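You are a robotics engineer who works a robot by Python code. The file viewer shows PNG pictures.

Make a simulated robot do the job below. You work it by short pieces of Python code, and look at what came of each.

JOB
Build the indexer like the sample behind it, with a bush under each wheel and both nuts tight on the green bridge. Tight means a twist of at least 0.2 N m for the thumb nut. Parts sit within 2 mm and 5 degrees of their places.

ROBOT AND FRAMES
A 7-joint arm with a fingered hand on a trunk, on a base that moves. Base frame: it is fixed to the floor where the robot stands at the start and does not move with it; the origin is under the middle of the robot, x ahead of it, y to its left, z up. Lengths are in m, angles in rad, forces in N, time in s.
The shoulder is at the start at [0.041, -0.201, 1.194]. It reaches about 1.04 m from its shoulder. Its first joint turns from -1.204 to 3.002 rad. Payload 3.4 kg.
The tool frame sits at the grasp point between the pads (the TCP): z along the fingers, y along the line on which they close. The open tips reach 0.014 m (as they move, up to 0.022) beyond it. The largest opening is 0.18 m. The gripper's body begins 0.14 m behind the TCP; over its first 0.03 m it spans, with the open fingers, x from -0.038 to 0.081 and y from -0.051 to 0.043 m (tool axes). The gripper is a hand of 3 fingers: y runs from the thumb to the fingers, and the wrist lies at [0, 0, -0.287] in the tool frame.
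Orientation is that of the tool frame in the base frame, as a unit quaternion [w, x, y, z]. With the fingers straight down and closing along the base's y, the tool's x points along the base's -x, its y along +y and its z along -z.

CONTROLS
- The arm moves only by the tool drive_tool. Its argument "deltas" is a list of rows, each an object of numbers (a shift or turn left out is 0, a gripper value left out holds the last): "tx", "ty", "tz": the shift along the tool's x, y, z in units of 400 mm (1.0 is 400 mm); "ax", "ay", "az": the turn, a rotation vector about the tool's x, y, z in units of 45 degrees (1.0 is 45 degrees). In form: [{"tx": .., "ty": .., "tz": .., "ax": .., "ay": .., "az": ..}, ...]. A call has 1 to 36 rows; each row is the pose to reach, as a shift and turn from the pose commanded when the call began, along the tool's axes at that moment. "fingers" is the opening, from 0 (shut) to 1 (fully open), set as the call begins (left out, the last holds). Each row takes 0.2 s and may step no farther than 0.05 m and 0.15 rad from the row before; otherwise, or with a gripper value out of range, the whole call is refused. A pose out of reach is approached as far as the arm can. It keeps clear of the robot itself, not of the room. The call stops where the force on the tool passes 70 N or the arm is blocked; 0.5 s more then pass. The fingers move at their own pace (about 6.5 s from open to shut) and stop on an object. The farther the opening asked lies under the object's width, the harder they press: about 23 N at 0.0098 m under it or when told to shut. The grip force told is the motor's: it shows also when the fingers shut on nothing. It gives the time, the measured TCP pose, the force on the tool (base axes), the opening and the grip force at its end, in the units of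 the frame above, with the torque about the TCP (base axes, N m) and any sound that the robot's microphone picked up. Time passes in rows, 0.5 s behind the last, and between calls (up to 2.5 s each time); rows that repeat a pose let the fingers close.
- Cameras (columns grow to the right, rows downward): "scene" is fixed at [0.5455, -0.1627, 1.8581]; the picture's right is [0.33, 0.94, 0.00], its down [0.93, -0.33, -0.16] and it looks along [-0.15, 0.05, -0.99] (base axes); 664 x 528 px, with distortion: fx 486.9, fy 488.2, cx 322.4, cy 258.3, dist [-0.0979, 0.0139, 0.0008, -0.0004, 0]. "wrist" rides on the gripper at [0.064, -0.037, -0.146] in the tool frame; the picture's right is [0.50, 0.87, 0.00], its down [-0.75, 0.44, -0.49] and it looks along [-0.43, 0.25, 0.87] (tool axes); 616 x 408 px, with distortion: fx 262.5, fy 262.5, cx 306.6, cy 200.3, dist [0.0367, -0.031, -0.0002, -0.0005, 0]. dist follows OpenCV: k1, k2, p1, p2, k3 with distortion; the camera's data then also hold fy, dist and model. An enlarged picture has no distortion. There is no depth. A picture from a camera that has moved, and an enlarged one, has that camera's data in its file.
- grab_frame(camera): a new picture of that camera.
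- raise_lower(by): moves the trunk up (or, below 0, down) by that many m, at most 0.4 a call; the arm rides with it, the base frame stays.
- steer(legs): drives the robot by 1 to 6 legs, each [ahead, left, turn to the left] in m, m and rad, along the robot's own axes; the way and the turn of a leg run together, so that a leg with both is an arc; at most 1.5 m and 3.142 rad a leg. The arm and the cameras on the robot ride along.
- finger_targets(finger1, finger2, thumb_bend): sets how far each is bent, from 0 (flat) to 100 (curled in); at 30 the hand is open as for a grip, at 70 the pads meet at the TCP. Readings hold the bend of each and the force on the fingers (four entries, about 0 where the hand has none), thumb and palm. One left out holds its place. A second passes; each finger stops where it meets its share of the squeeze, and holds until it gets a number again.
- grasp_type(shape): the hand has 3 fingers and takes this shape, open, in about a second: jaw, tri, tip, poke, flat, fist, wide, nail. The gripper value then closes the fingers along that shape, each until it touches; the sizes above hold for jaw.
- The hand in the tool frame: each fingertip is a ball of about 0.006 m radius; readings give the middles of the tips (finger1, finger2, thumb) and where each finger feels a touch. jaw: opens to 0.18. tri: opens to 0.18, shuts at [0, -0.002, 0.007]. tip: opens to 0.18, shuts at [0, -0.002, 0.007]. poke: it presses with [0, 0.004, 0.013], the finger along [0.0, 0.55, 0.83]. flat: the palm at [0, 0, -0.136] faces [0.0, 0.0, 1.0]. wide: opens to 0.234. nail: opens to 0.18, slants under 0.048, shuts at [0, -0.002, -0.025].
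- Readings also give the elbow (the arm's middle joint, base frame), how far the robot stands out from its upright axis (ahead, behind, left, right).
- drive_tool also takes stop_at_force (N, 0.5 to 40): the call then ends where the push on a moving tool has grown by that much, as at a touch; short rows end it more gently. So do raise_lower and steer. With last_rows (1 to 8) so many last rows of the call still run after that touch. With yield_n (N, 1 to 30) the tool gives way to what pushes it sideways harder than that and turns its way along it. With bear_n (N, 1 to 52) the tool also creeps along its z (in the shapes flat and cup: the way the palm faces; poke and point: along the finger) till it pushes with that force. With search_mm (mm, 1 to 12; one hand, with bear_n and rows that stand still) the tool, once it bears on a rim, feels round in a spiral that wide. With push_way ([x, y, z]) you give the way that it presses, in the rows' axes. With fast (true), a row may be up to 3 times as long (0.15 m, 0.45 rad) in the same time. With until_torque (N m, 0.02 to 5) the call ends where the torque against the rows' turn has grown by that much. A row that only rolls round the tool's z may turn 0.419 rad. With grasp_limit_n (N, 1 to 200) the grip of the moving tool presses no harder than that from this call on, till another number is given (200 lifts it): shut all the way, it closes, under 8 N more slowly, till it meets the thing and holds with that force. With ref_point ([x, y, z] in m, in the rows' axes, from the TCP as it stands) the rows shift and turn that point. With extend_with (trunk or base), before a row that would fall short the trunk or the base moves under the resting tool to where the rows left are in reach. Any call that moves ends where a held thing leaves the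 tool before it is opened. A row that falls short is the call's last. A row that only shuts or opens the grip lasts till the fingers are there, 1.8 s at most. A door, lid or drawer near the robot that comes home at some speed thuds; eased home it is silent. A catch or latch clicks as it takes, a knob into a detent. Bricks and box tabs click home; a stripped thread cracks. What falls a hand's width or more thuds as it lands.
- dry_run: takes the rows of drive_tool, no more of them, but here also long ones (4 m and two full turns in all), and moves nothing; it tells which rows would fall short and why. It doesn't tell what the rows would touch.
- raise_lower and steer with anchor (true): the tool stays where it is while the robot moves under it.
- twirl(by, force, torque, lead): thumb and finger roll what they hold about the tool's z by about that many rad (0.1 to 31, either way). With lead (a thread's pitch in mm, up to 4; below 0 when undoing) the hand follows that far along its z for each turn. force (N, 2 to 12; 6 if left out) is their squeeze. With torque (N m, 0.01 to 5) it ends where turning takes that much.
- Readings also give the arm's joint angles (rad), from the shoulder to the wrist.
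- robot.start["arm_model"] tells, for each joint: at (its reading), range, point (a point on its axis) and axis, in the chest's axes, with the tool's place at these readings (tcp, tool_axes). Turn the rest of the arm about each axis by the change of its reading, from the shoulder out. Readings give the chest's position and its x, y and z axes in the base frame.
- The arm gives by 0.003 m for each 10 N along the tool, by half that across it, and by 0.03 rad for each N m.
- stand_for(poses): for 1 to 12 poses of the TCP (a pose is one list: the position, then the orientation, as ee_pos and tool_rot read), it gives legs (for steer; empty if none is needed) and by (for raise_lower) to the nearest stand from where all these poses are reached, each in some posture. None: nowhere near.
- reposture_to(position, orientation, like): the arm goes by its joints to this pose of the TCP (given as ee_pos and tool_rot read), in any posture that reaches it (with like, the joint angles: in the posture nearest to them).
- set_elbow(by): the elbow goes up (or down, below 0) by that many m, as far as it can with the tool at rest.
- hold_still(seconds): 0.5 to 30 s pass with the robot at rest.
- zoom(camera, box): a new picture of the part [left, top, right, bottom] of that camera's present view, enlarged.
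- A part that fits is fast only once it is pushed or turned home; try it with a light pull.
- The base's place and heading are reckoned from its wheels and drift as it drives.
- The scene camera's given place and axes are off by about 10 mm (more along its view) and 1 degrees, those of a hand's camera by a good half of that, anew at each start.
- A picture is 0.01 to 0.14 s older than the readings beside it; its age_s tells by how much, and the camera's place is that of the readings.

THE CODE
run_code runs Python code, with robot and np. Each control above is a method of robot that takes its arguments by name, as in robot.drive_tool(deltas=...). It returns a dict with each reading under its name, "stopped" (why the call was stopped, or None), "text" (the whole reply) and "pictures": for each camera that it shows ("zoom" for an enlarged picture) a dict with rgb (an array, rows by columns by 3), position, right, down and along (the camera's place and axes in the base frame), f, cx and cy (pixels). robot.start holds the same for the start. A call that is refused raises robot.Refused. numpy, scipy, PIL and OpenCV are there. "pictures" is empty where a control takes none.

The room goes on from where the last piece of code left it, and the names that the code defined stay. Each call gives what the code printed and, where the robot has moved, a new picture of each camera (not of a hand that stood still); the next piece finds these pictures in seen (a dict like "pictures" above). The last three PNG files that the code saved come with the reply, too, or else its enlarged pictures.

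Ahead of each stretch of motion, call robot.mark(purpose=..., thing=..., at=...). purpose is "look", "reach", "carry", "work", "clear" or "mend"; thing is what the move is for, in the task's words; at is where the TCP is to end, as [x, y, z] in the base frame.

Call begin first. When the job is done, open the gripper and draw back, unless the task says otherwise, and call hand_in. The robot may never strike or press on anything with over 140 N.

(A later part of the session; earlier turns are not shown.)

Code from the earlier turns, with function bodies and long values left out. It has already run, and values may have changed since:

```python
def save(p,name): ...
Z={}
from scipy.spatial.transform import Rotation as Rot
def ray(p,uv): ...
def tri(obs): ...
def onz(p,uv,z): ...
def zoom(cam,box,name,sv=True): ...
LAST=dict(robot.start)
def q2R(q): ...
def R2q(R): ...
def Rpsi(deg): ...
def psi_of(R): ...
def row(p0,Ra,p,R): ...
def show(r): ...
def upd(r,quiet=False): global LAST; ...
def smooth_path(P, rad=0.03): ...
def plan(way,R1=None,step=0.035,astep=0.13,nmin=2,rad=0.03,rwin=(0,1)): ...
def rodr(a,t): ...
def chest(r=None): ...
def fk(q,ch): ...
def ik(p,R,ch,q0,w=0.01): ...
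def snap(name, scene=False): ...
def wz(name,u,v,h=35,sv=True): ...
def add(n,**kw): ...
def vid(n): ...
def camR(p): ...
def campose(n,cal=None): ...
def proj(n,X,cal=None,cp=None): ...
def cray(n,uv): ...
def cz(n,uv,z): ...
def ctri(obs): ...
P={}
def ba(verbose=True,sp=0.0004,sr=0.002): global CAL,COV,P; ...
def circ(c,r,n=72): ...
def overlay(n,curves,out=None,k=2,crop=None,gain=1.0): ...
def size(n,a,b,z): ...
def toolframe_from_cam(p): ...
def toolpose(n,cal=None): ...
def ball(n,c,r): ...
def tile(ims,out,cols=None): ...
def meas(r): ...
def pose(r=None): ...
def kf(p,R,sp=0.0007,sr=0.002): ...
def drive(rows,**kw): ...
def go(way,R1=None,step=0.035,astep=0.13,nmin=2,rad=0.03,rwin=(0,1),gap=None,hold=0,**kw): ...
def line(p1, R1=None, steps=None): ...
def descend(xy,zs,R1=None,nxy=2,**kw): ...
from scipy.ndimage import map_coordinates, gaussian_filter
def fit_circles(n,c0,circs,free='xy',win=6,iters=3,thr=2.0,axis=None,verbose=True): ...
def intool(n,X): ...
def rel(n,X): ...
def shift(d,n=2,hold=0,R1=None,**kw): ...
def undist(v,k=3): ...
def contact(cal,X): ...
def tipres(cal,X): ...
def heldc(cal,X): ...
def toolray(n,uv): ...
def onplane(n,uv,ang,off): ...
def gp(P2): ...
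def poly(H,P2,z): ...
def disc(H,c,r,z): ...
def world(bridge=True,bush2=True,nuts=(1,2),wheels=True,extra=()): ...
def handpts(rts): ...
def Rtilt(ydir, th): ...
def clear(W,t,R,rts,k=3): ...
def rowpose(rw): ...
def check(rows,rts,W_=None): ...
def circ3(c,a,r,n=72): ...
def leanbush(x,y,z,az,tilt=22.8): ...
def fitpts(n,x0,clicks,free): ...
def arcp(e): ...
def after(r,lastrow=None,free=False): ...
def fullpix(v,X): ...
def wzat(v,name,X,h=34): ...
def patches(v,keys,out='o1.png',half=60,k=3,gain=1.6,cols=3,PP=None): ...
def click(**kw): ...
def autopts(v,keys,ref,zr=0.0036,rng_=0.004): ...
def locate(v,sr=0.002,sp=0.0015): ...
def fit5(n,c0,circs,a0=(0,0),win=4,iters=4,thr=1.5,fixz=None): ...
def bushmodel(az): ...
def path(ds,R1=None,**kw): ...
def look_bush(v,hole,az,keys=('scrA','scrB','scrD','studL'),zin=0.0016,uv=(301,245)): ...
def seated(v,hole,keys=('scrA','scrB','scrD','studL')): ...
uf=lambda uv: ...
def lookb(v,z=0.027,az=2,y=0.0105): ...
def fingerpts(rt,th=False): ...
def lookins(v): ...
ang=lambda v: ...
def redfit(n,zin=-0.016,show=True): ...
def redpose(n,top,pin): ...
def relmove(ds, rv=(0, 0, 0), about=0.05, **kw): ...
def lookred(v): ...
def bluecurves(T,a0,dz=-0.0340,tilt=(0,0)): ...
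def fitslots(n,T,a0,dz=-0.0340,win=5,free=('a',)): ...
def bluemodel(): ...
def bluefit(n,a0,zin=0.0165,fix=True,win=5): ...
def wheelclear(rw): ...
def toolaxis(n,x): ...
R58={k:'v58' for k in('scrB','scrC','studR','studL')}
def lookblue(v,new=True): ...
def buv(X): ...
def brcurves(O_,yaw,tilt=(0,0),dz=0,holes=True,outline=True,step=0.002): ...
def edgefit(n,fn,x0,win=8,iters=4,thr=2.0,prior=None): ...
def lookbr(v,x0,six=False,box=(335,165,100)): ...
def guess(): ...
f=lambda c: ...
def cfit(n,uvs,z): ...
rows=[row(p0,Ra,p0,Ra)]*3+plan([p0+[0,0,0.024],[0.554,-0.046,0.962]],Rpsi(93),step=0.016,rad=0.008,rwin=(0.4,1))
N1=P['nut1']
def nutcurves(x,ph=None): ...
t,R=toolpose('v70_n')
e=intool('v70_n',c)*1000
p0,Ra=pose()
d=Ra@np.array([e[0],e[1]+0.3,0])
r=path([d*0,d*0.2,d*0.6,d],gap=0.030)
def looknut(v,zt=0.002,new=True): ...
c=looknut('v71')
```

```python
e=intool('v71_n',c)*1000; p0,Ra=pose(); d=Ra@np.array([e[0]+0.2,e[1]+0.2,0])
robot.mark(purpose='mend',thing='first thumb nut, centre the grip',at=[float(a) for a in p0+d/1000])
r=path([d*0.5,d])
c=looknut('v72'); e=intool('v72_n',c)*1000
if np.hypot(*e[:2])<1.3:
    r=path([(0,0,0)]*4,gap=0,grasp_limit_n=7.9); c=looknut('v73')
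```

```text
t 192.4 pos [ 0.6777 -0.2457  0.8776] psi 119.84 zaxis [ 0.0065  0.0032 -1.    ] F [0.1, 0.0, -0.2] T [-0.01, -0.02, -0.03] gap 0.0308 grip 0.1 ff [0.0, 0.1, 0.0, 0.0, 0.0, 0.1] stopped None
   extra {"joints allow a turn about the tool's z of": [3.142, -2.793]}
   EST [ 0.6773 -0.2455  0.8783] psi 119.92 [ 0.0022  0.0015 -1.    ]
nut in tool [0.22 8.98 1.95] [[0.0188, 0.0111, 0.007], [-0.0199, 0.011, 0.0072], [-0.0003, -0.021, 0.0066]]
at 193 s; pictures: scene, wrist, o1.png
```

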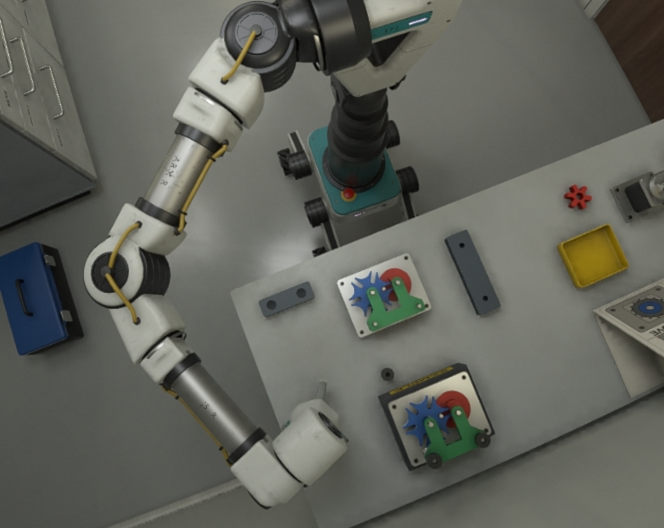

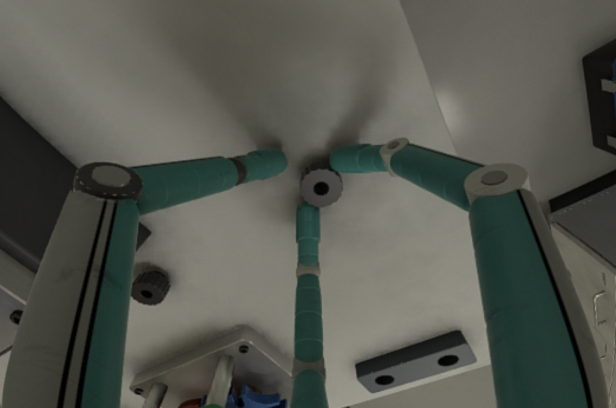

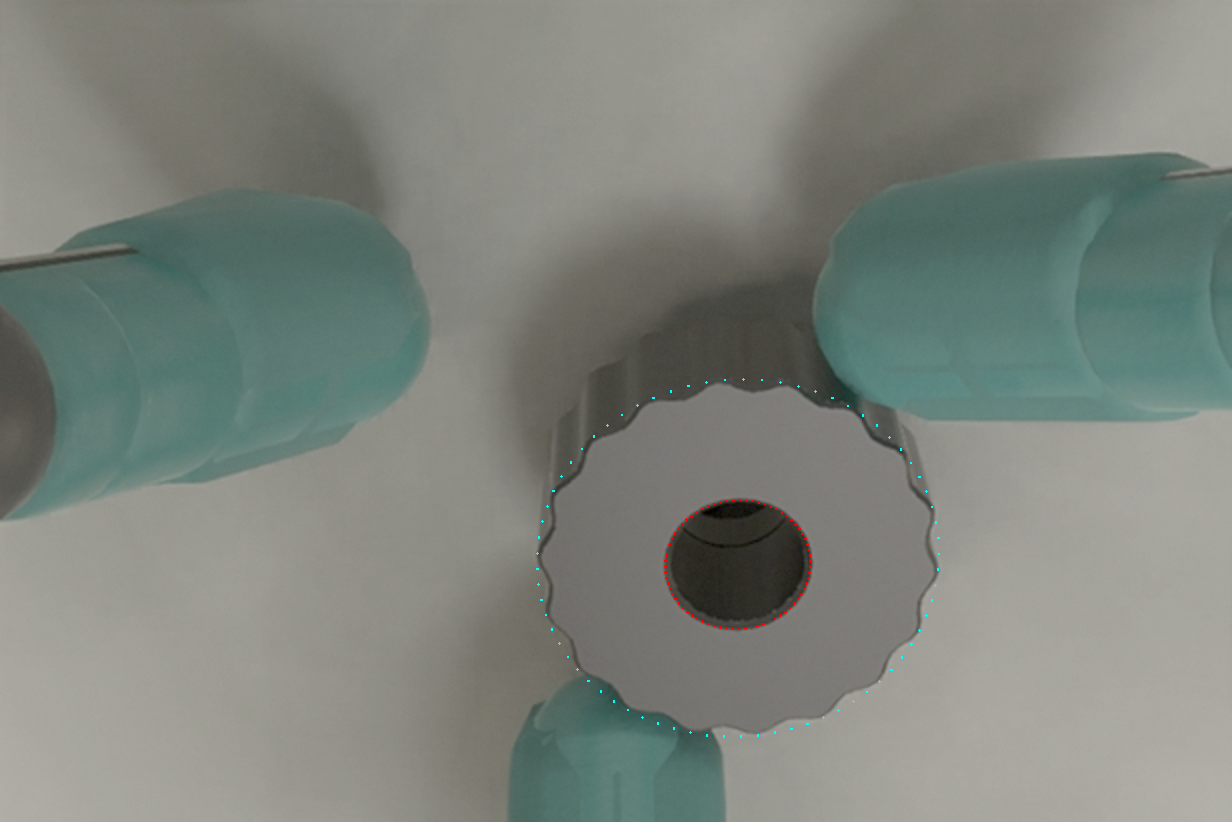

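```python
e=intool('v72_n',c)*1000; p0,Ra=pose(); d=Ra@np.array([e[0]+0.2,e[1]+0.3,0])
robot.mark(purpose='mend',thing='first thumb nut, centre the grip',at=[float(a) for a in p0+d/1000])
r=path([d*0,d*0,d*0.15,d*0.6,d],gap=0.041)
c=looknut('v73'); e=intool('v73_n',c)*1000
```

```text
t 194.2 pos [ 0.6695 -0.2516  0.8785] psi 119.84 zaxis [ 0.0037  0.0025 -1.    ] F [-0.2, 0.7, 0.1] T [0.02, -0.02, 0.02] gap 0.0414 grip 0.0 ff [0.0, 0.0, 0.0, 0.1, 0.0, 0.0] stopped None
   extra {"joints allow a turn about the tool's z of": [3.142, -2.793]}
   EST [ 0.6694 -0.2507  0.8783] psi 119.91 [ 0.0025  0.0017 -1.    ]
nut in tool [0.16 0.77 1.99] [[0.0238, 0.0136, 0.0068], [-0.0229, 0.0124, 0.0072], [-0.0002, -0.0266, 0.0071]]
at 194 s; pictures: scene, wrist, o1.png
```

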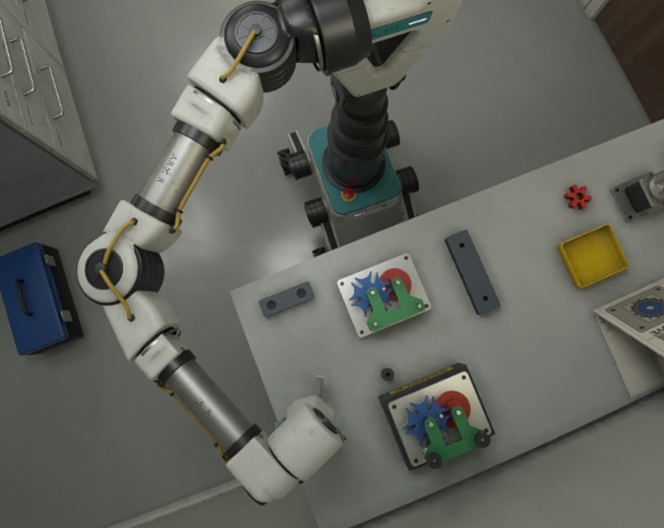

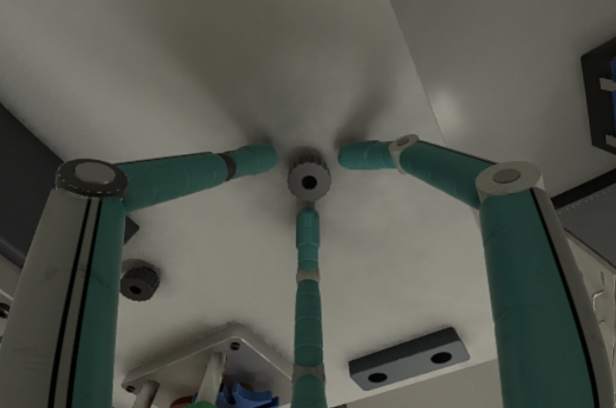

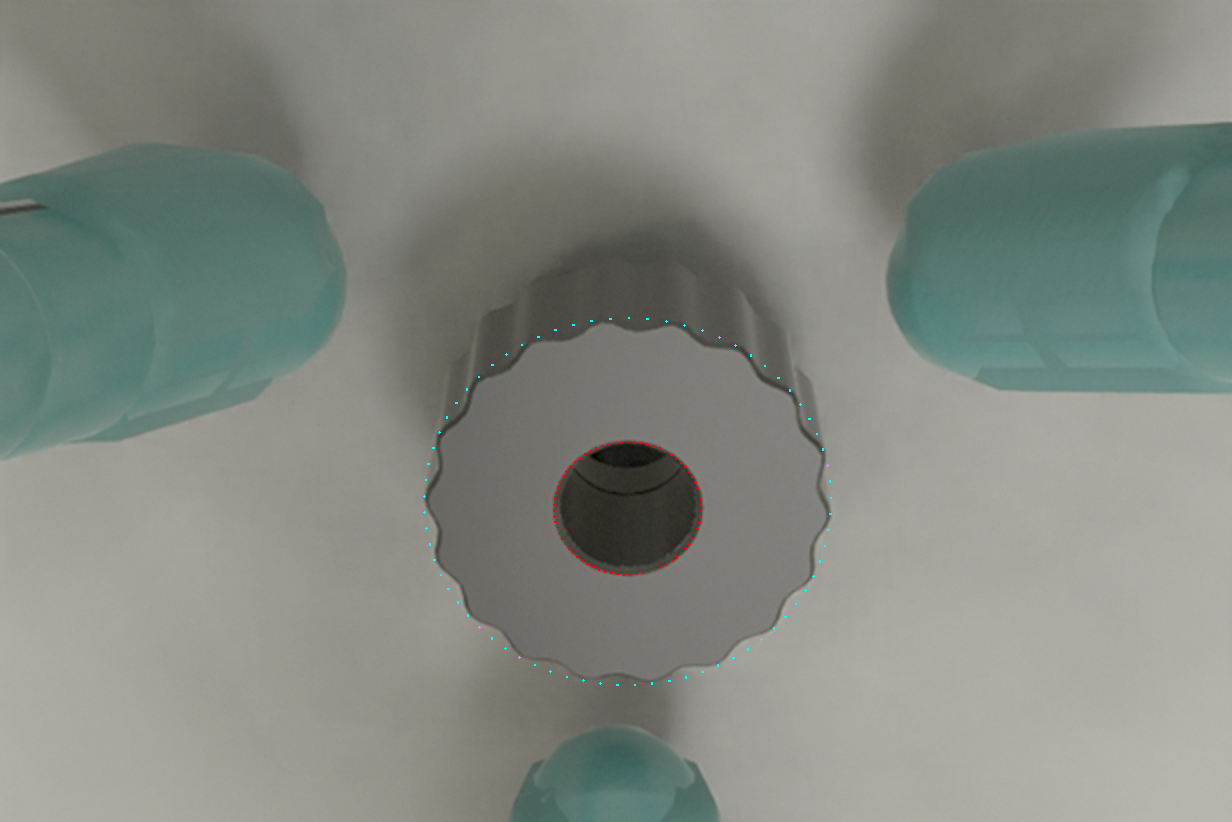

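```python
p0,Ra=pose(); robot.mark(purpose='reach',thing='first thumb nut',at=[float(a) for a in p0])
r=path([(0,0,0)]*5,gap=0.017,grasp_limit_n=7.9); c=looknut('v74')
```

```text
t 195.7 pos [ 0.6694 -0.2515  0.8783] psi 119.84 zaxis [ 0.0037  0.0025 -1.    ] F [-0.5, -0.1, 1.3] T [0.03, 0.0, 0.0] gap 0.0251 grip 7.4 ff [6.2, 6.3, 0.1, 0.0, 5.8, 0.0] stopped None
   extra {'mean force': [0.01, -0.1, 0.07], 'touch': [[0.0113, 0.0057, 0.0067], [-0.0106, 0.0063, 0.0072], [0.0004, -0.013, 0.0065]], "joints allow a turn about the tool's z of": [3.142, -2.793]}
   EST [ 0.6694 -0.2508  0.8782] psi 119.90 [ 0.0027  0.0018 -1.    ]
nut in tool [-0.3  -0.27  2.  ] [[0.015, 0.0075, 0.0067], [-0.0153, 0.008, 0.0066], [-0.0005, -0.0174, 0.0064]]
at 196 s; pictures: scene, wrist, o1.png
```

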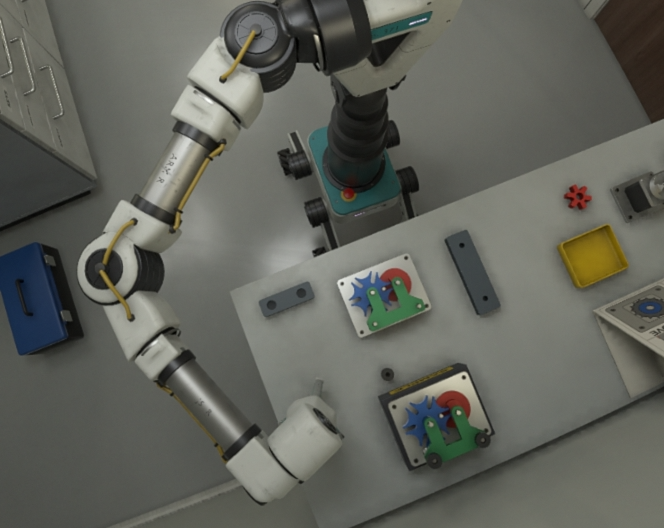

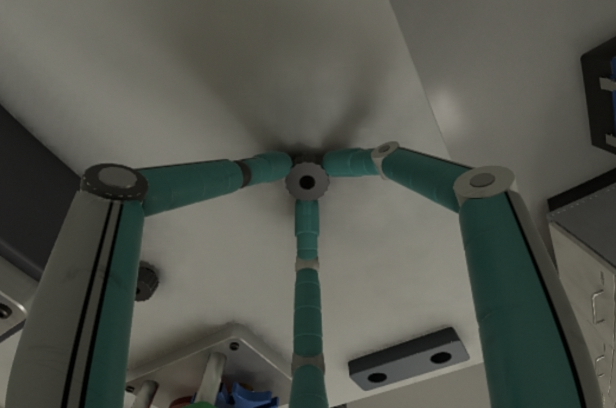

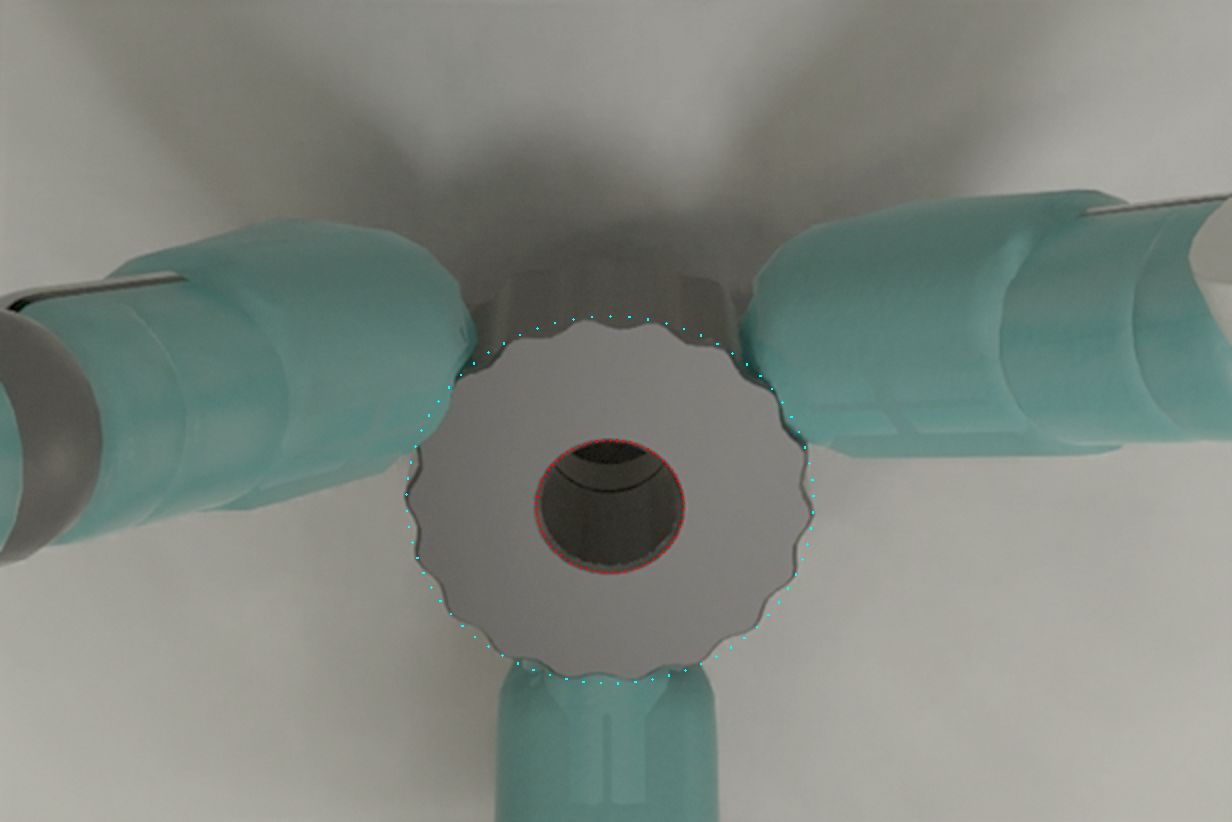

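```python
S=P['studR']; p0,Ra=pose()
robot.mark(purpose='carry',thing='first thumb nut onto the right stud',at=[float(S[0]),float(S[1]),0.953])
r=go([[p0[0],p0[1],0.935],[S[0]+0.006,S[1]-0.008,0.982],[S[0],S[1],0.9608]],Rpsi(123),step=0.026,rad=0.035)
c=looknut('v75'); print(r['text'][-300:])
autopts('v75',['scrB','scrC'],R58,zr=0.0028); autopts('v75',['scrA'],dict(scrA='v54'),zr=0.0028); locate('v75'); c=looknut('v75',new=False); print('nut-stud',(c-S)*1000)
```

```text
15 rows
t 199.1 pos [ 0.5549 -0.0878  0.9608] psi 123.13 zaxis [ 0. -0. -1.] F [-0.3, 0.0, -0.3] T [0.02, 0.03, 0.01] gap 0.0248 grip 8.2 ff [6.3, 6.3, 0.0, 0.0, 5.8, 0.0] stopped None
   extra {'touch': [[0.0112, 0.0061, 0.0069], [-0.0109, 0.0055, 0.007], [-0.0002, -0.0129, 0.0056]], "joints allow a turn about the tool's z of": [2.618, -3.316]}
   EST [ 0.5557 -0.0885  0.9608] psi 123.02 [-0.0001 -0.0001 -1.    ]
nut in tool [-0.4  -0.29  2.  ] [[0.015, 0.0075, 0.0067], [-0.0153, 0.008, 0.0066], [-0.0005, -0.0174, 0.0064]]
urn about the tool's z of: [2.618, -3.316]
trunk travel left (down, up): [-0.306, 0.236]
robot x, y, heading: [0.076, 0.0737, 0.0]
stands out: [0.589, 0.283, 0.264, 0.552]
chest position: [0.0981, 0.0696, 1.2]
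chest axes: [[0.9976, 0.0015, -0.0699], [-0.0012, 1.0, 0.0044], [0.0699, -0.0043, 0.9975]]
scrB score 0.96 [-0.08 -0.08]
scrC score 0.81 [0.48 0.24]
scrA score 0.73 [ 0.   -0.08]
v75 corr [ 0.0014 -0.0006 -0.0027 -0.0005 -0.0003 -0.0004] res [-0.2 -0.8 -0.6  0.3  0.6  0.4]
nut in tool [-0.4  -0.28  2.  ] [[0.015, 0.0075, 0.0067], [-0.0153, 0.008, 0.0066], [-0.0005, -0.0174, 0.0064]]
nut-stud [-1.1404  1.0055 20.1484]
at 199 s; pictures: scene, wrist, o1.png
```

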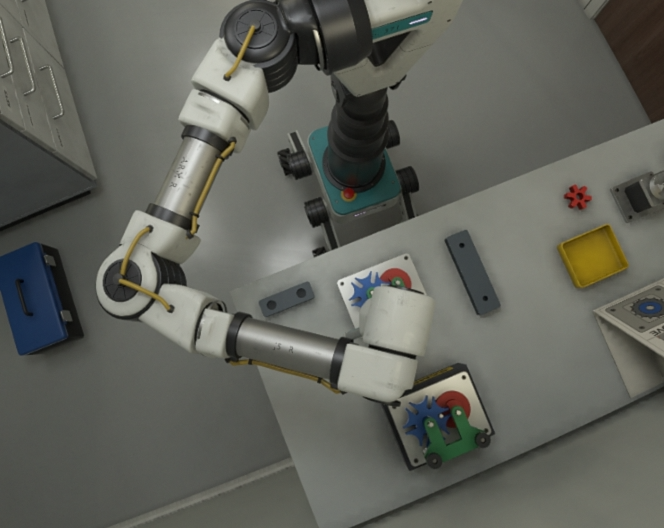

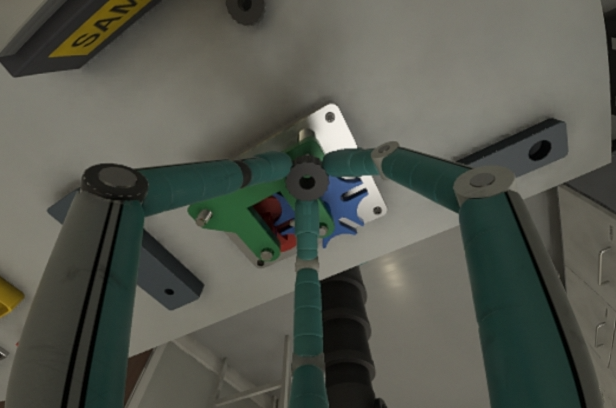

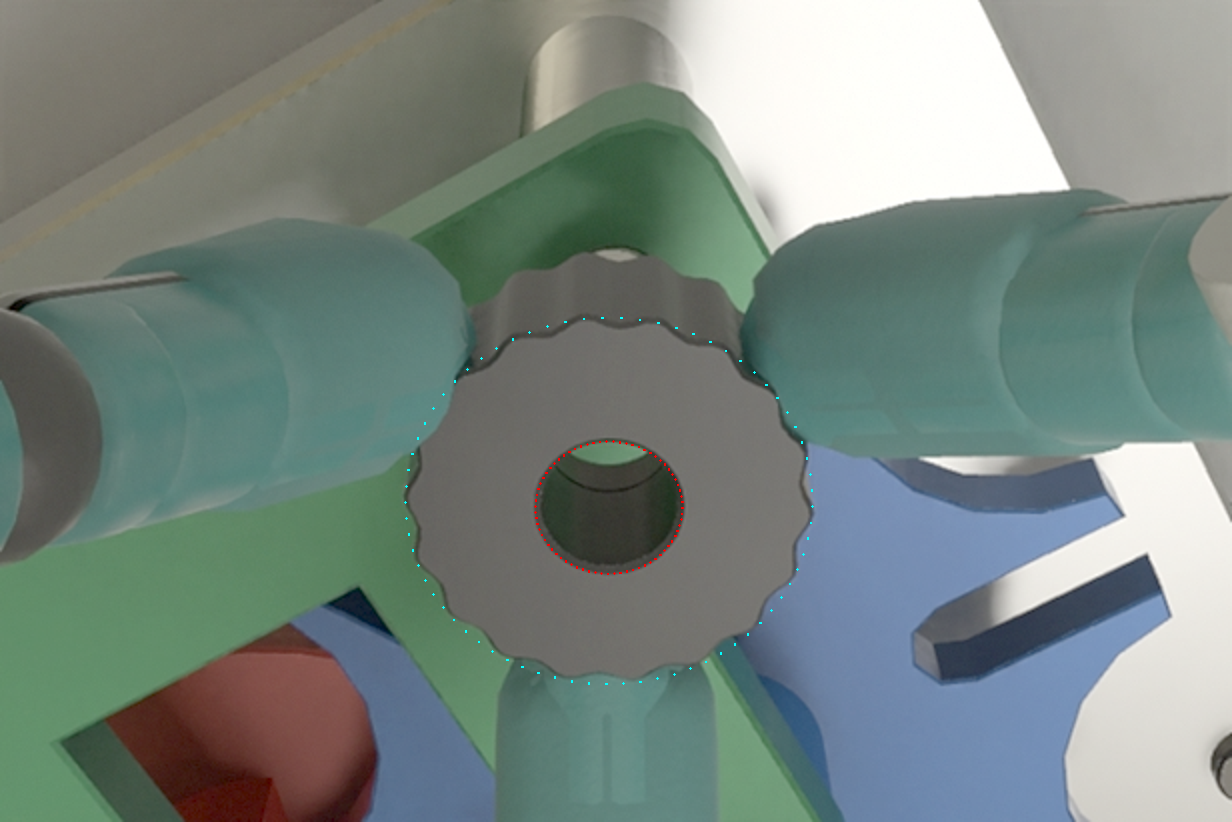

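```python
n=wzat('v75','studL',P['studL']); cs=fit_circles(n,P['studL'],[(0,0.00297,0,360)],win=7); overlay(n,[circ(cs,.00297),circ(P['studL'],.00297)],'o2.png',gain=1.3)
add(n,studL=tuple(proj(n,cs)[0])); locate('v75'); c=looknut('v75',new=False); print('nut-stud',(c-S)*1000,toolpose('v75_n'))
overlay('v75_n',[circ(np.r_[S[:2],0.8745],.008),circ(np.r_[S[:2],0.925],.0044),circ(c-[0,0,0.0155],.0042)],'o1.png',gain=1.8)
```

```text
v75_studL fit [0.5524 0.0011 0.9381] n 79 / 90 med 0.26
v75 corr [ 0.0009  0.0002 -0.0029 -0.0003 -0.0002 -0.0004] res [-0.2 -1.  -0.3  0.4  0.7  0.7 -0.3 -0.2]
nut in tool [-0.41 -0.29  2.  ] [[0.015, 0.0075, 0.0067], [-0.0153, 0.008, 0.0066], [-0.0005, -0.0174, 0.0064]]
nut-stud [-1.0212  1.0526 20.1549] (array([ 0.5552, -0.0885,  0.9604]), array([[ 0.5449, -0.8385, -0.0014],
       [-0.8385, -0.5449, -0.0015],
       [ 0.0005,  0.002 , -1.    ]]))
at 199 s; pictures: o2.png, o1.png
```

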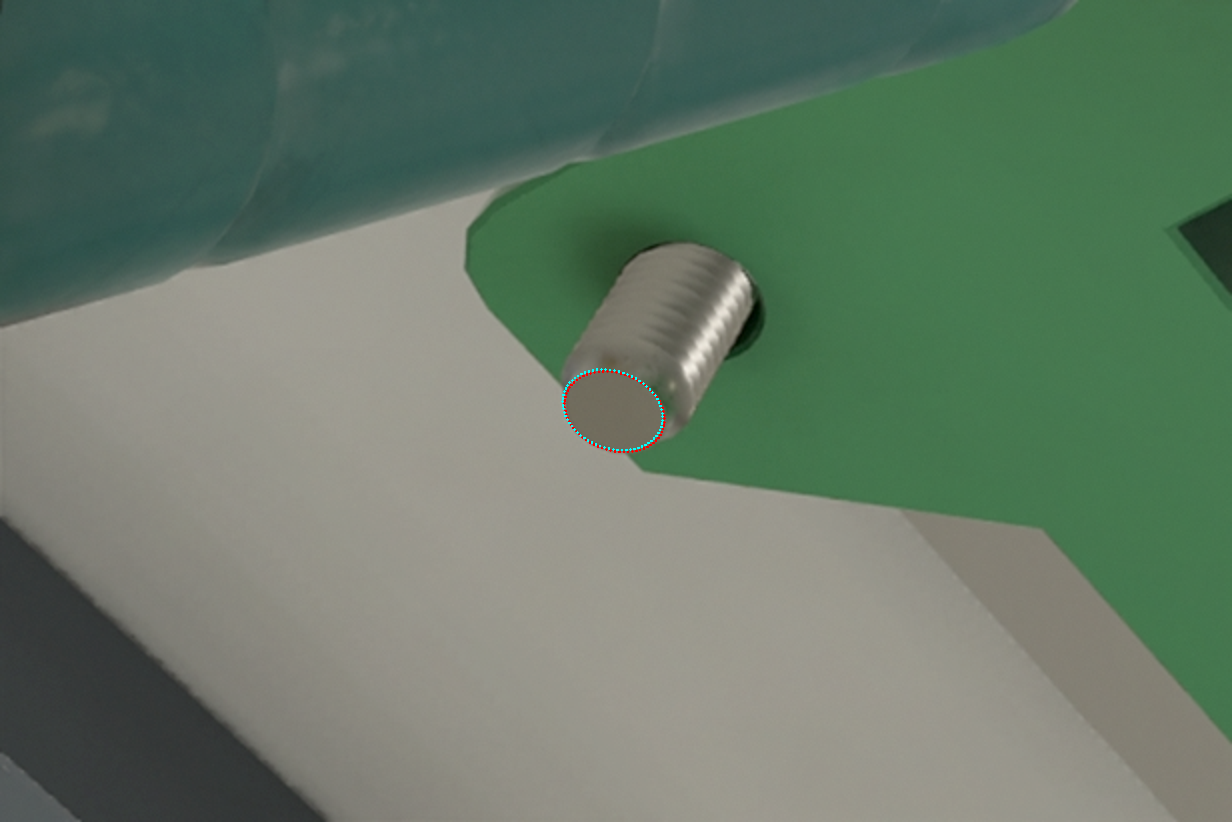

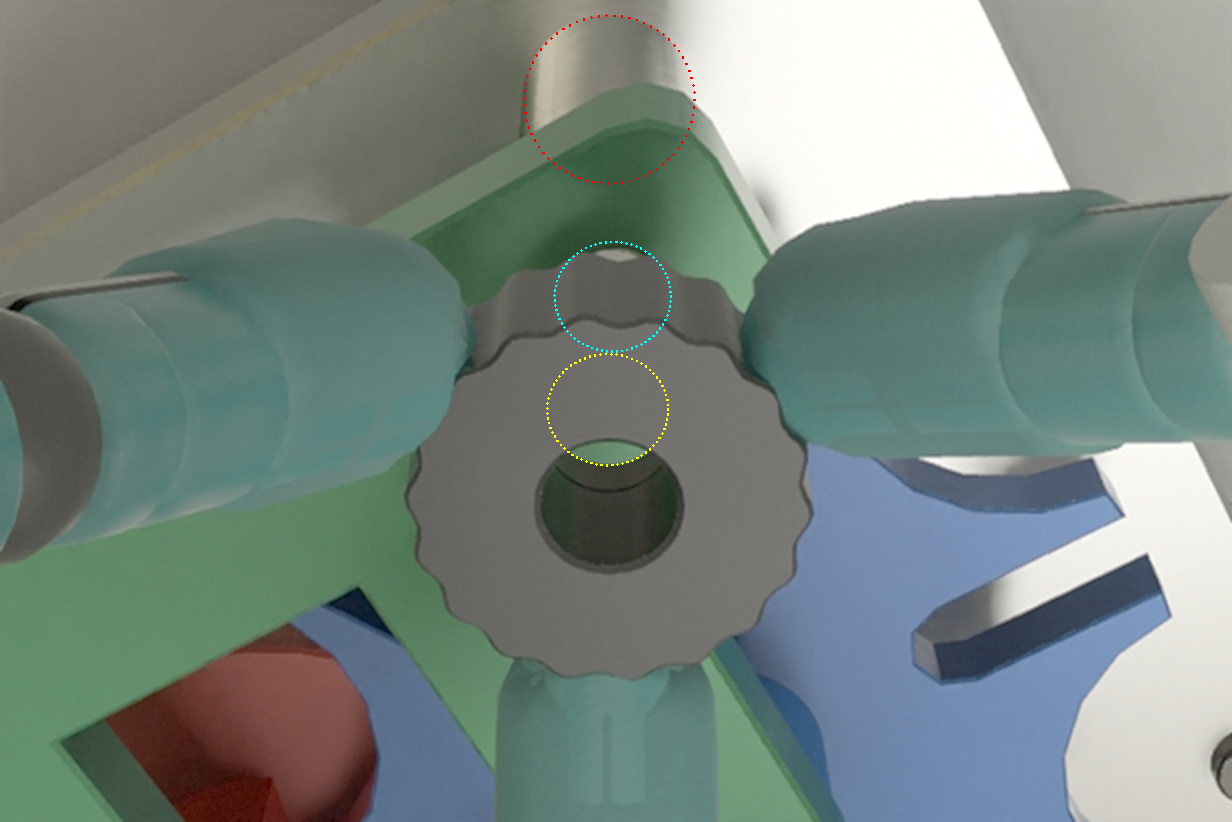

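```python
R75=dict(scrB='v75',scrC='v75',scrA='v75',studL='v75')
def nutcheck(v,S,ref,zt=0.002):
    c=looknut(v,zt); autopts(v,list(ref),ref,zr=0.0026); locate(v); c=looknut(v,zt,new=False); t,R=toolpose(v+'_n')
    print('nut-stud',((c-S)*1000).round(2),'tcp-stud',((t-S)*1000).round(2),R[:,2]); return c
r=path([(1.0,-0.9,-z) for z in (1.5,3,4.5,6,7,8,9,10,11,12)],stop_at_force=2.5)
c=nutcheck('v76',S,R75)
```

```text
t 201.5 pos [ 0.5569 -0.0887  0.95  ] psi 123.28 zaxis [-0.0009 -0.0018 -1.    ] F [-1.2, -0.5, 0.4] T [0.02, -0.01, -0.03] gap 0.0248 grip 7.7 ff [6.5, 7.3, 0.0, 0.0, 5.1, 0.0] stopped None
   extra {'touch': [[0.0111, 0.0065, 0.0075], [-0.011, 0.0072, 0.0068], [0.0003, -0.0134, 0.0061]], "joints allow a turn about the tool's z of": [2.618, -3.316]}
   EST [ 0.5566 -0.0891  0.9491] psi 123.03 [-0.0002 -0.0002 -1.    ]
nut in tool [-0.27  0.14  2.  ] [[0.015, 0.0075, 0.0067], [-0.0144, 0.0093, 0.0071], [-0.0005, -0.0174, 0.0064]]
scrB score 0.85 [-0.32  0.64]
scrC score 0.97 [-0.16  0.64]
scrA score 0.99 [-0.56  0.64]
studL score 0.94 [-0.16  0.4 ]
v76 corr [ 0.     -0.0018  0.      0.0002 -0.0006  0.0002] res [-0.2 -1.2  0.2 -0.   0.7  0.7 -0.5  0.1]
nut in tool [-0.22  0.19  2.  ] [[0.015, 0.0075, 0.0067], [-0.0144, 0.0093, 0.0071], [-0.0005, -0.0174, 0.0064]]
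nut-stud [-0.23 -0.12  9.13] tcp-stud [ 0.05 -0.2  11.13] [-0.0007 -0.0006 -1.    ]
at 202 s; pictures: scene, wrist, o1.png
```

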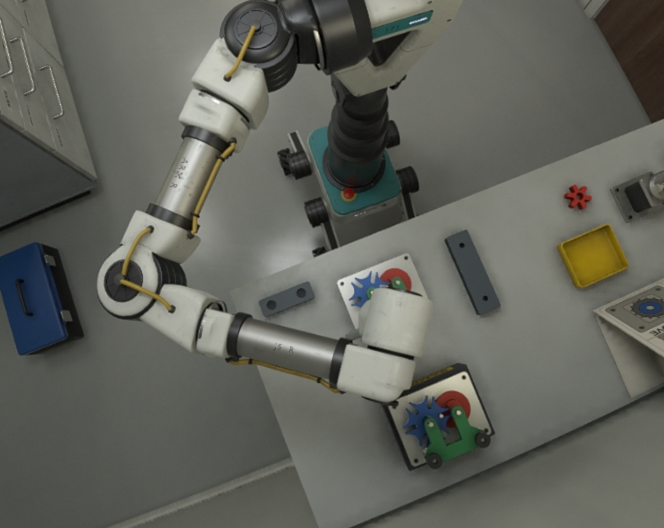

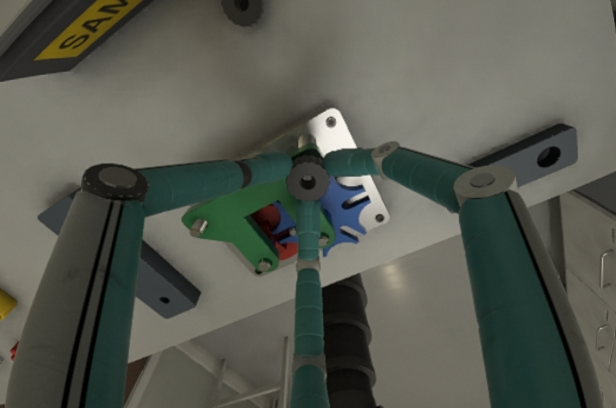

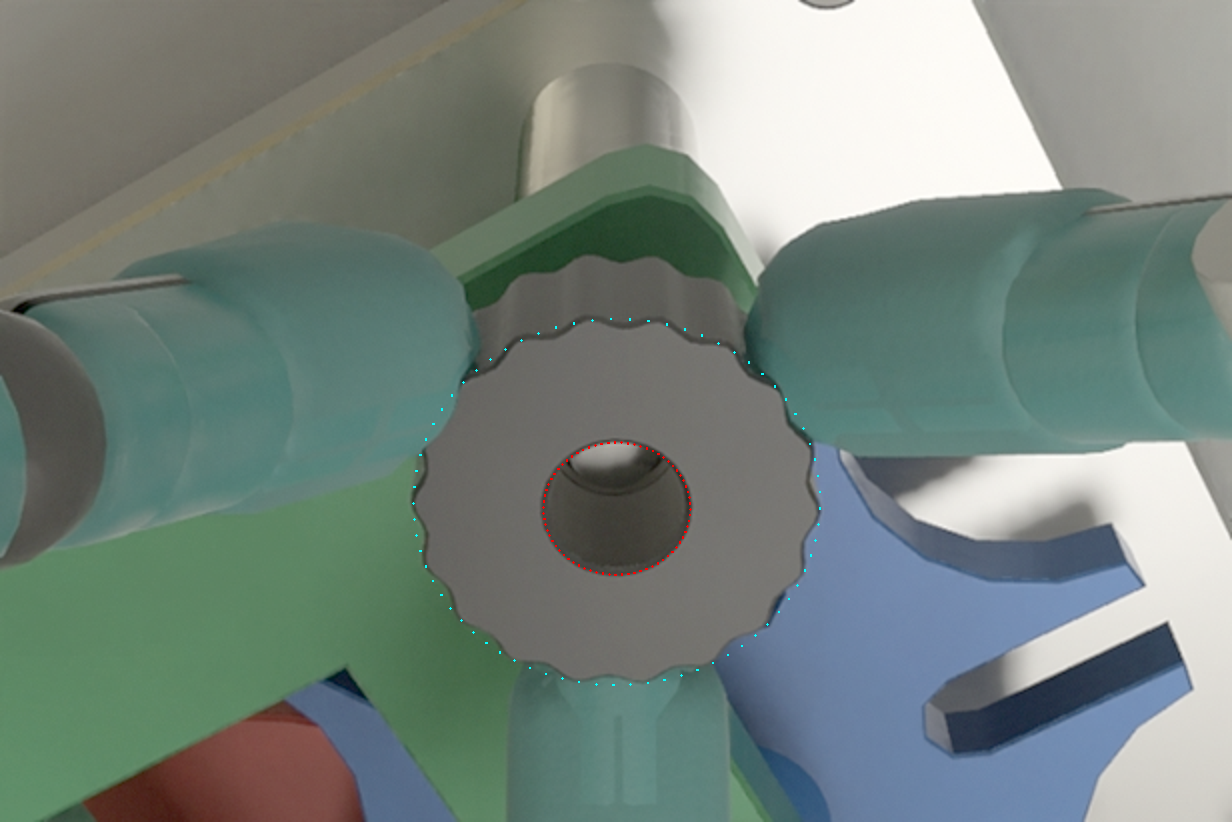

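```python
r=path([(-0.2,0,-z) for z in (0.7,1.4,2.1,2.8,3.5,4.2,4.9,5.6,6.3)],stop_at_force=2.0)
c=nutcheck('v77',S,R75)
```

```text
t 202.9 pos [ 0.5567 -0.0888  0.9454] psi 123.28 zaxis [-0.0009 -0.0018 -1.    ] F [-2.8, 0.5, -0.8] T [0.0, 0.03, 0.01] gap 0.0255 grip 8.1 ff [6.6, 7.2, 0.0, 0.1, 5.0, 0.0] stopped stopped in row 4: the force on the tool changed by as much as was asked; the commanded pose now lies on the row's line, as far along as the tool got
   extra {'touch': [[0.0096, 0.0076, 0.006], [-0.0118, 0.0067, 0.0068], [0.0006, -0.0118, 0.006]], "joints allow a turn about the tool's z of": [2.618, -3.316], 'stopped in row 4': "the force on the tool changed by as much as was asked; the commanded pose now lies on the row's line, as far along as the tool got"}
   EST [ 0.556  -0.0888  0.9454] psi 123.06 [-0.0005 -0.0005 -1.    ]
nut in tool [-1.06  0.42  2.  ] [[0.0141, 0.0082, 0.0057], [-0.0143, 0.0081, 0.0067], [-0.0005, -0.0174, 0.0064]]
scrB score 0.80 [-0.08 -0.16]
scrC score 0.97 [-0.64  0.4 ]
scrA score 0.98 [-0.56  0.48]
studL score 0.92 [-0.24 -0.64]
v77 corr [ 0.0006 -0.0023  0.0009  0.0008 -0.0004  0.0011] res [-0.4 -1.1  0.3  0.1  0.7  0.4 -0.5  0.3]
nut in tool [-1.05  0.43  2.  ] [[0.0141, 0.0082, 0.0057], [-0.0143, 0.0081, 0.0067], [-0.0005, -0.0174, 0.0064]]
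nut-stud [-0.94  0.45  6.19] tcp-stud [-0.01 -0.19  8.19] [-0.0005 -0.0011 -1.    ]
at 203 s; pictures: scene, wrist, o1.png
```

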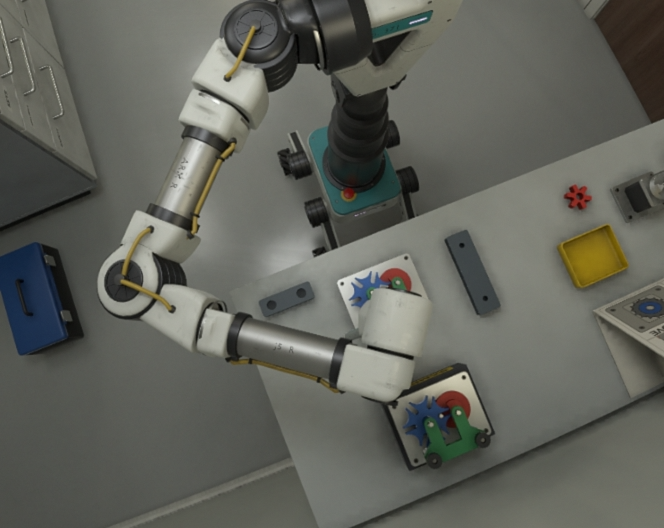

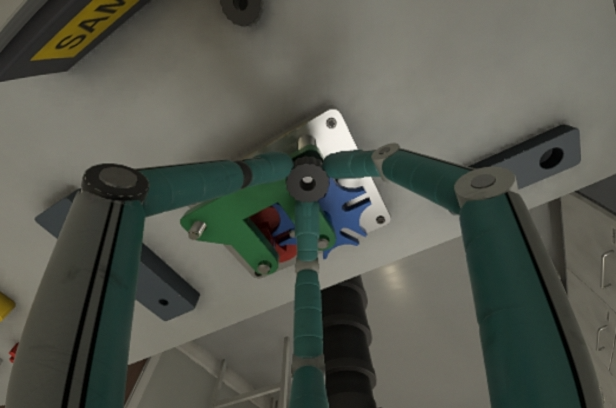

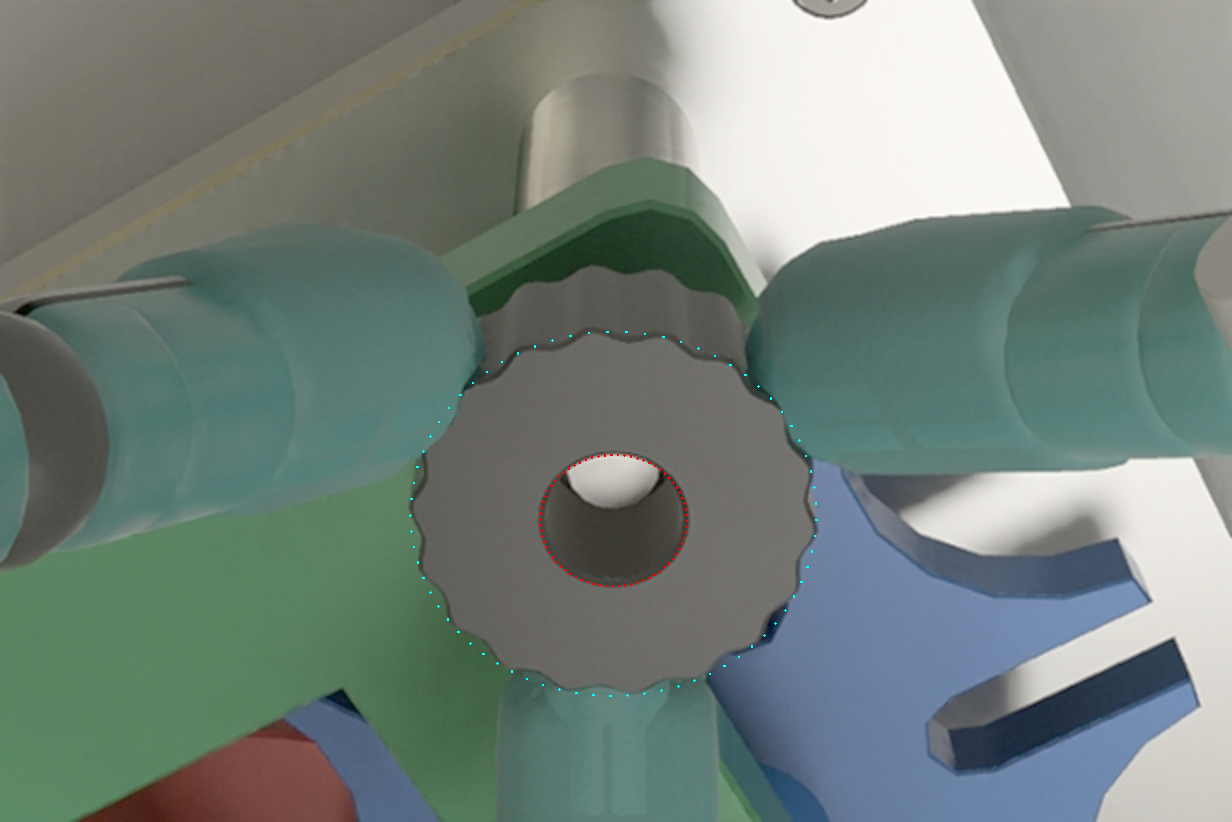

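```python
robot.mark(purpose='work',thing='first thumb nut, screw it tight',at=[float(S[0]),float(S[1]),0.942])
r=path([(-0.6,0.2,0)],gap=0.021,grasp_limit_n=200)
r=after(robot.twirl(by=6.3,force=6,torque=0.3,lead=1.25)); print(r['text'])
c=nutcheck('v78',S,R75)
```

```text
t 203.7 pos [ 0.5565 -0.0886  0.9455] psi 123.28 zaxis [-0.0009 -0.0018 -1.    ] F [-0.8, 1.0, -1.0] T [0.0, 0.0, 0.0] gap 0.0253 grip 9.7 ff [7.9, 8.7, 0.0, 0.0, 7.5, 0.1] stopped None
   extra {'touch': [[0.0109, 0.0075, 0.007], [-0.0117, 0.0071, 0.0057], [-0.0003, -0.0129, 0.0059]], "joints allow a turn about the tool's z of": [2.618, -3.316]}
   EST [ 0.5556 -0.0886  0.9454] psi 123.07 [-0.0006 -0.0006 -1.    ]
t 227.3 pos [ 0.5553 -0.0892  0.9447] psi 121.85 zaxis [-0.0035  0.0019 -1.    ] F [-0.6, -0.2, 0.3] T [0.02, 0.02, 0.02] gap 0.0342 grip 0.1 ff [0.0, 0.0, 0.0, 0.1, 0.0, 0.1] stopped None
   extra {'mean force': [-0.29, 0.39, 0.12], 'fingers rolled': 6.301, 'strokes': 4}
   EST [ 0.556  -0.0898  0.9447] psi 121.86 [-0.0038  0.0015 -1.    ]
clock: 227.3
ee_pos: [0.5553, -0.0892, 0.9447]
tool_rot: [0.0, 0.874, -0.486, -0.002]
wrist_force: [-0.6, -0.2, 0.3]
mean force: [-0.29, 0.39, 0.12]
torque: [0.02, 0.02, 0.02]
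finger_gap: 0.0342
gripper_force: 0.1
shape: tip
bend: [62.0, 62.0, 62.0]
finger forces: [0.0, 0.0, 0.0, 0.1, 0.0, 0.1]
fingertips: [[0.0208, 0.0126, 0.008], [-0.0201, 0.0122, 0.0066], [0.0005, -0.0243, 0.0063]]
joint angles: [1.417, 0.831, -1.187, 1.854, -1.656, 1.827, 0.428]
elbow: [0.3931, -0.3912, 1.1509]
trunk travel left (down, up): [-0.306, 0.236]
robot x, y, heading: [0.076, 0.0737, 0.0]
stands out: [0.592, 0.283, 0.264, 0.551]
chest position: [0.0981, 0.0699, 1.2]
chest axes: [[0.9976, 0.0014, -0.0699], [-0.0011, 1.0, 0.0042], [0.0699, -0.0041, 0.9975]]
fingers rolled: 6.301
strokes: 4
nut in tool [-1.49  0.19  2.01] [[0.0208, 0.0126, 0.008], [-0.0201, 0.0122, 0.0066], [0.0005, -0.0243, 0.0063]]
scrB score 0.73 [ 0.32 -0.32]
scrC score 0.96 [ 0.8  -0.56]
scrA score 0.98 [ 0.32 -0.72]
studL score 0.90 [ 0.56 -0.48]
v78 corr [-0.0005 -0.0011 -0.0008 -0.0008  0.0007 -0.0002] res [-0.5 -0.7  0.5 -0.1  0.8  0.6 -0.7  0.1]
nut in tool [-1.5   0.19  2.  ] [[0.0208, 0.0126, 0.008], [-0.0201, 0.0122, 0.0066], [0.0005, -0.0243, 0.0063]]
nut-stud [-1.31  0.54  4.08] tcp-stud [-0.35 -0.63  6.08] [-0.0031  0.0005 -1.    ]
at 227 s; pictures: scene, wrist, o1.png
```

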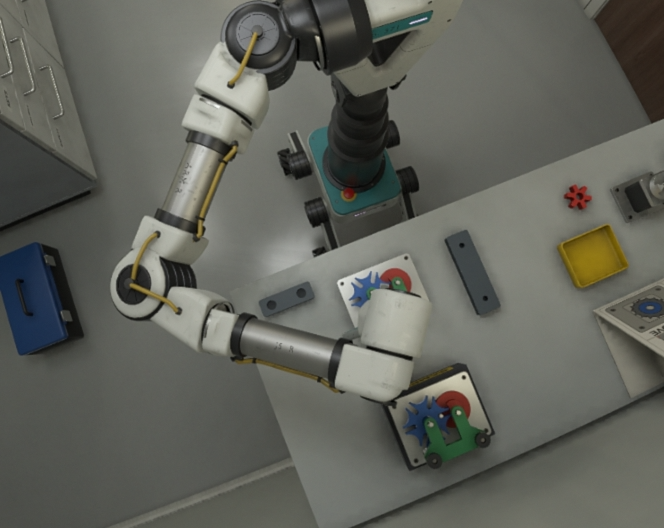

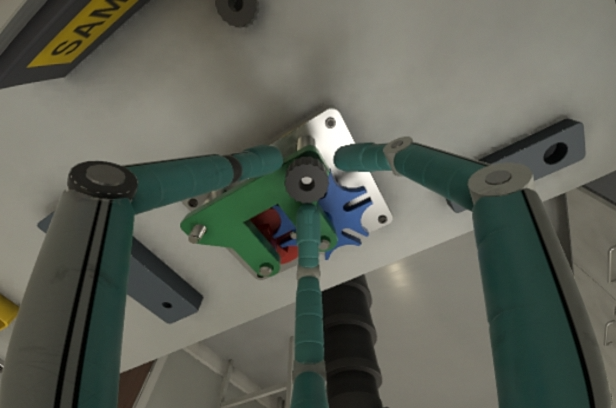

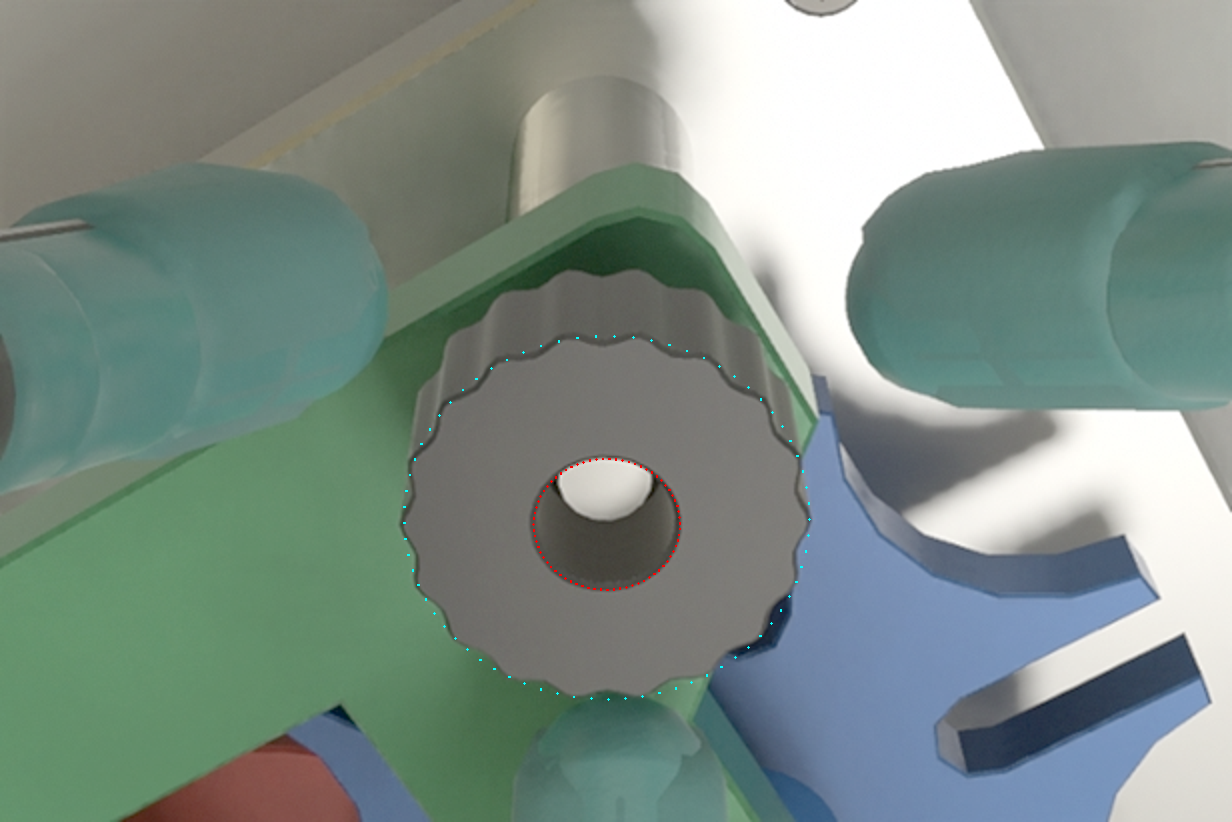

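```python
r=path([(0.3,0.6,2.0)])
r=after(robot.twirl(by=28,force=6,torque=0.3,lead=1.25)); print(r['text'])
c=nutcheck('v79',S,R75)
```

```text
t 227.8 pos [ 0.5546 -0.0873  0.9459] psi 121.85 zaxis [-0.0035  0.0019 -1.    ] F [-0.2, 0.0, -0.7] T [-0.02, 0.02, -0.04] gap 0.0342 grip 0.1 ff [0.0, 0.1, 0.1, 0.0, 0.1, 0.0] stopped None
   extra {"joints allow a turn about the tool's z of": [2.618, -3.316]}
   EST [ 0.556  -0.0883  0.946 ] psi 121.84 [-0.0041  0.001  -1.    ]
t 288.5 pos [ 0.5561 -0.0884  0.9426] psi -7.91 zaxis [ 0.0024  0.0058 -1.    ] F [-0.2, -0.2, -0.6] T [0.02, -0.03, 0.0] gap 0.0302 grip 0.0 ff [0.0, 0.0, 0.0, 0.0, 0.0, 0.0] stopped None
   extra {'mean force': [-0.16, 0.94, -0.25], 'fingers rolled': 21.118, 'strokes': 8}
   EST [ 0.5561 -0.0889  0.9423] psi -7.87 [ 0.001   0.0062 -1.    ]
clock: 288.5
ee_pos: [0.5561, -0.0884, 0.9426]
tool_rot: [0.001, 0.069, 0.998, 0.003]
wrist_force: [-0.2, -0.2, -0.6]
mean force: [-0.16, 0.94, -0.25]
torque: [0.02, -0.03, 0.0]
finger_gap: 0.0302
gripper_force: 0.0
shape: tip
bend: [63.0, 63.0, 63.0]
finger forces: [0.0, 0.0, 0.0, 0.0, 0.0, 0.0]
fingertips: [[0.0185, 0.0105, 0.0072], [-0.0181, 0.0106, 0.007], [0.0004, -0.0211, 0.0066]]
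joint angles: [1.222, 0.77, -0.929, 1.864, -1.773, 1.97, 2.665]
elbow: [0.3935, -0.3719, 1.0969]
trunk travel left (down, up): [-0.306, 0.236]
robot x, y, heading: [0.076, 0.0737, 0.0]
stands out: [0.592, 0.283, 0.264, 0.54]
chest position: [0.0981, 0.07, 1.2]
chest axes: [[0.9976, 0.0014, -0.0699], [-0.0011, 1.0, 0.0041], [0.0699, -0.004, 0.9975]]
fingers rolled: 21.118
strokes: 8
nut in tool [-0.46  0.66  2.  ] [[0.0185, 0.0105, 0.0072], [-0.0181, 0.0106, 0.007], [0.0004, -0.0211, 0.0066]]
scrB score 0.87 [-1.36  0.64]
scrC score 0.51 [-0.48 -0.24]
scrA out
studL score 0.85 [-0.48  0.8 ]
v79 corr [-0.0003 -0.0005 -0.0002  0.001   0.0003 -0.0013] res [-0.1  0.1  0.  -0. ]
nut in tool [-0.46  0.66  2.  ] [[0.0185, 0.0105, 0.0072], [-0.0181, 0.0106, 0.007], [0.0004, -0.0211, 0.0066]]
nut-stud [1.52 0.63 0.49] tcp-stud [0.97 0.02 2.49] [ 0.0001  0.0063 -1.    ]
at 289 s; pictures: scene, wrist, o1.png
```

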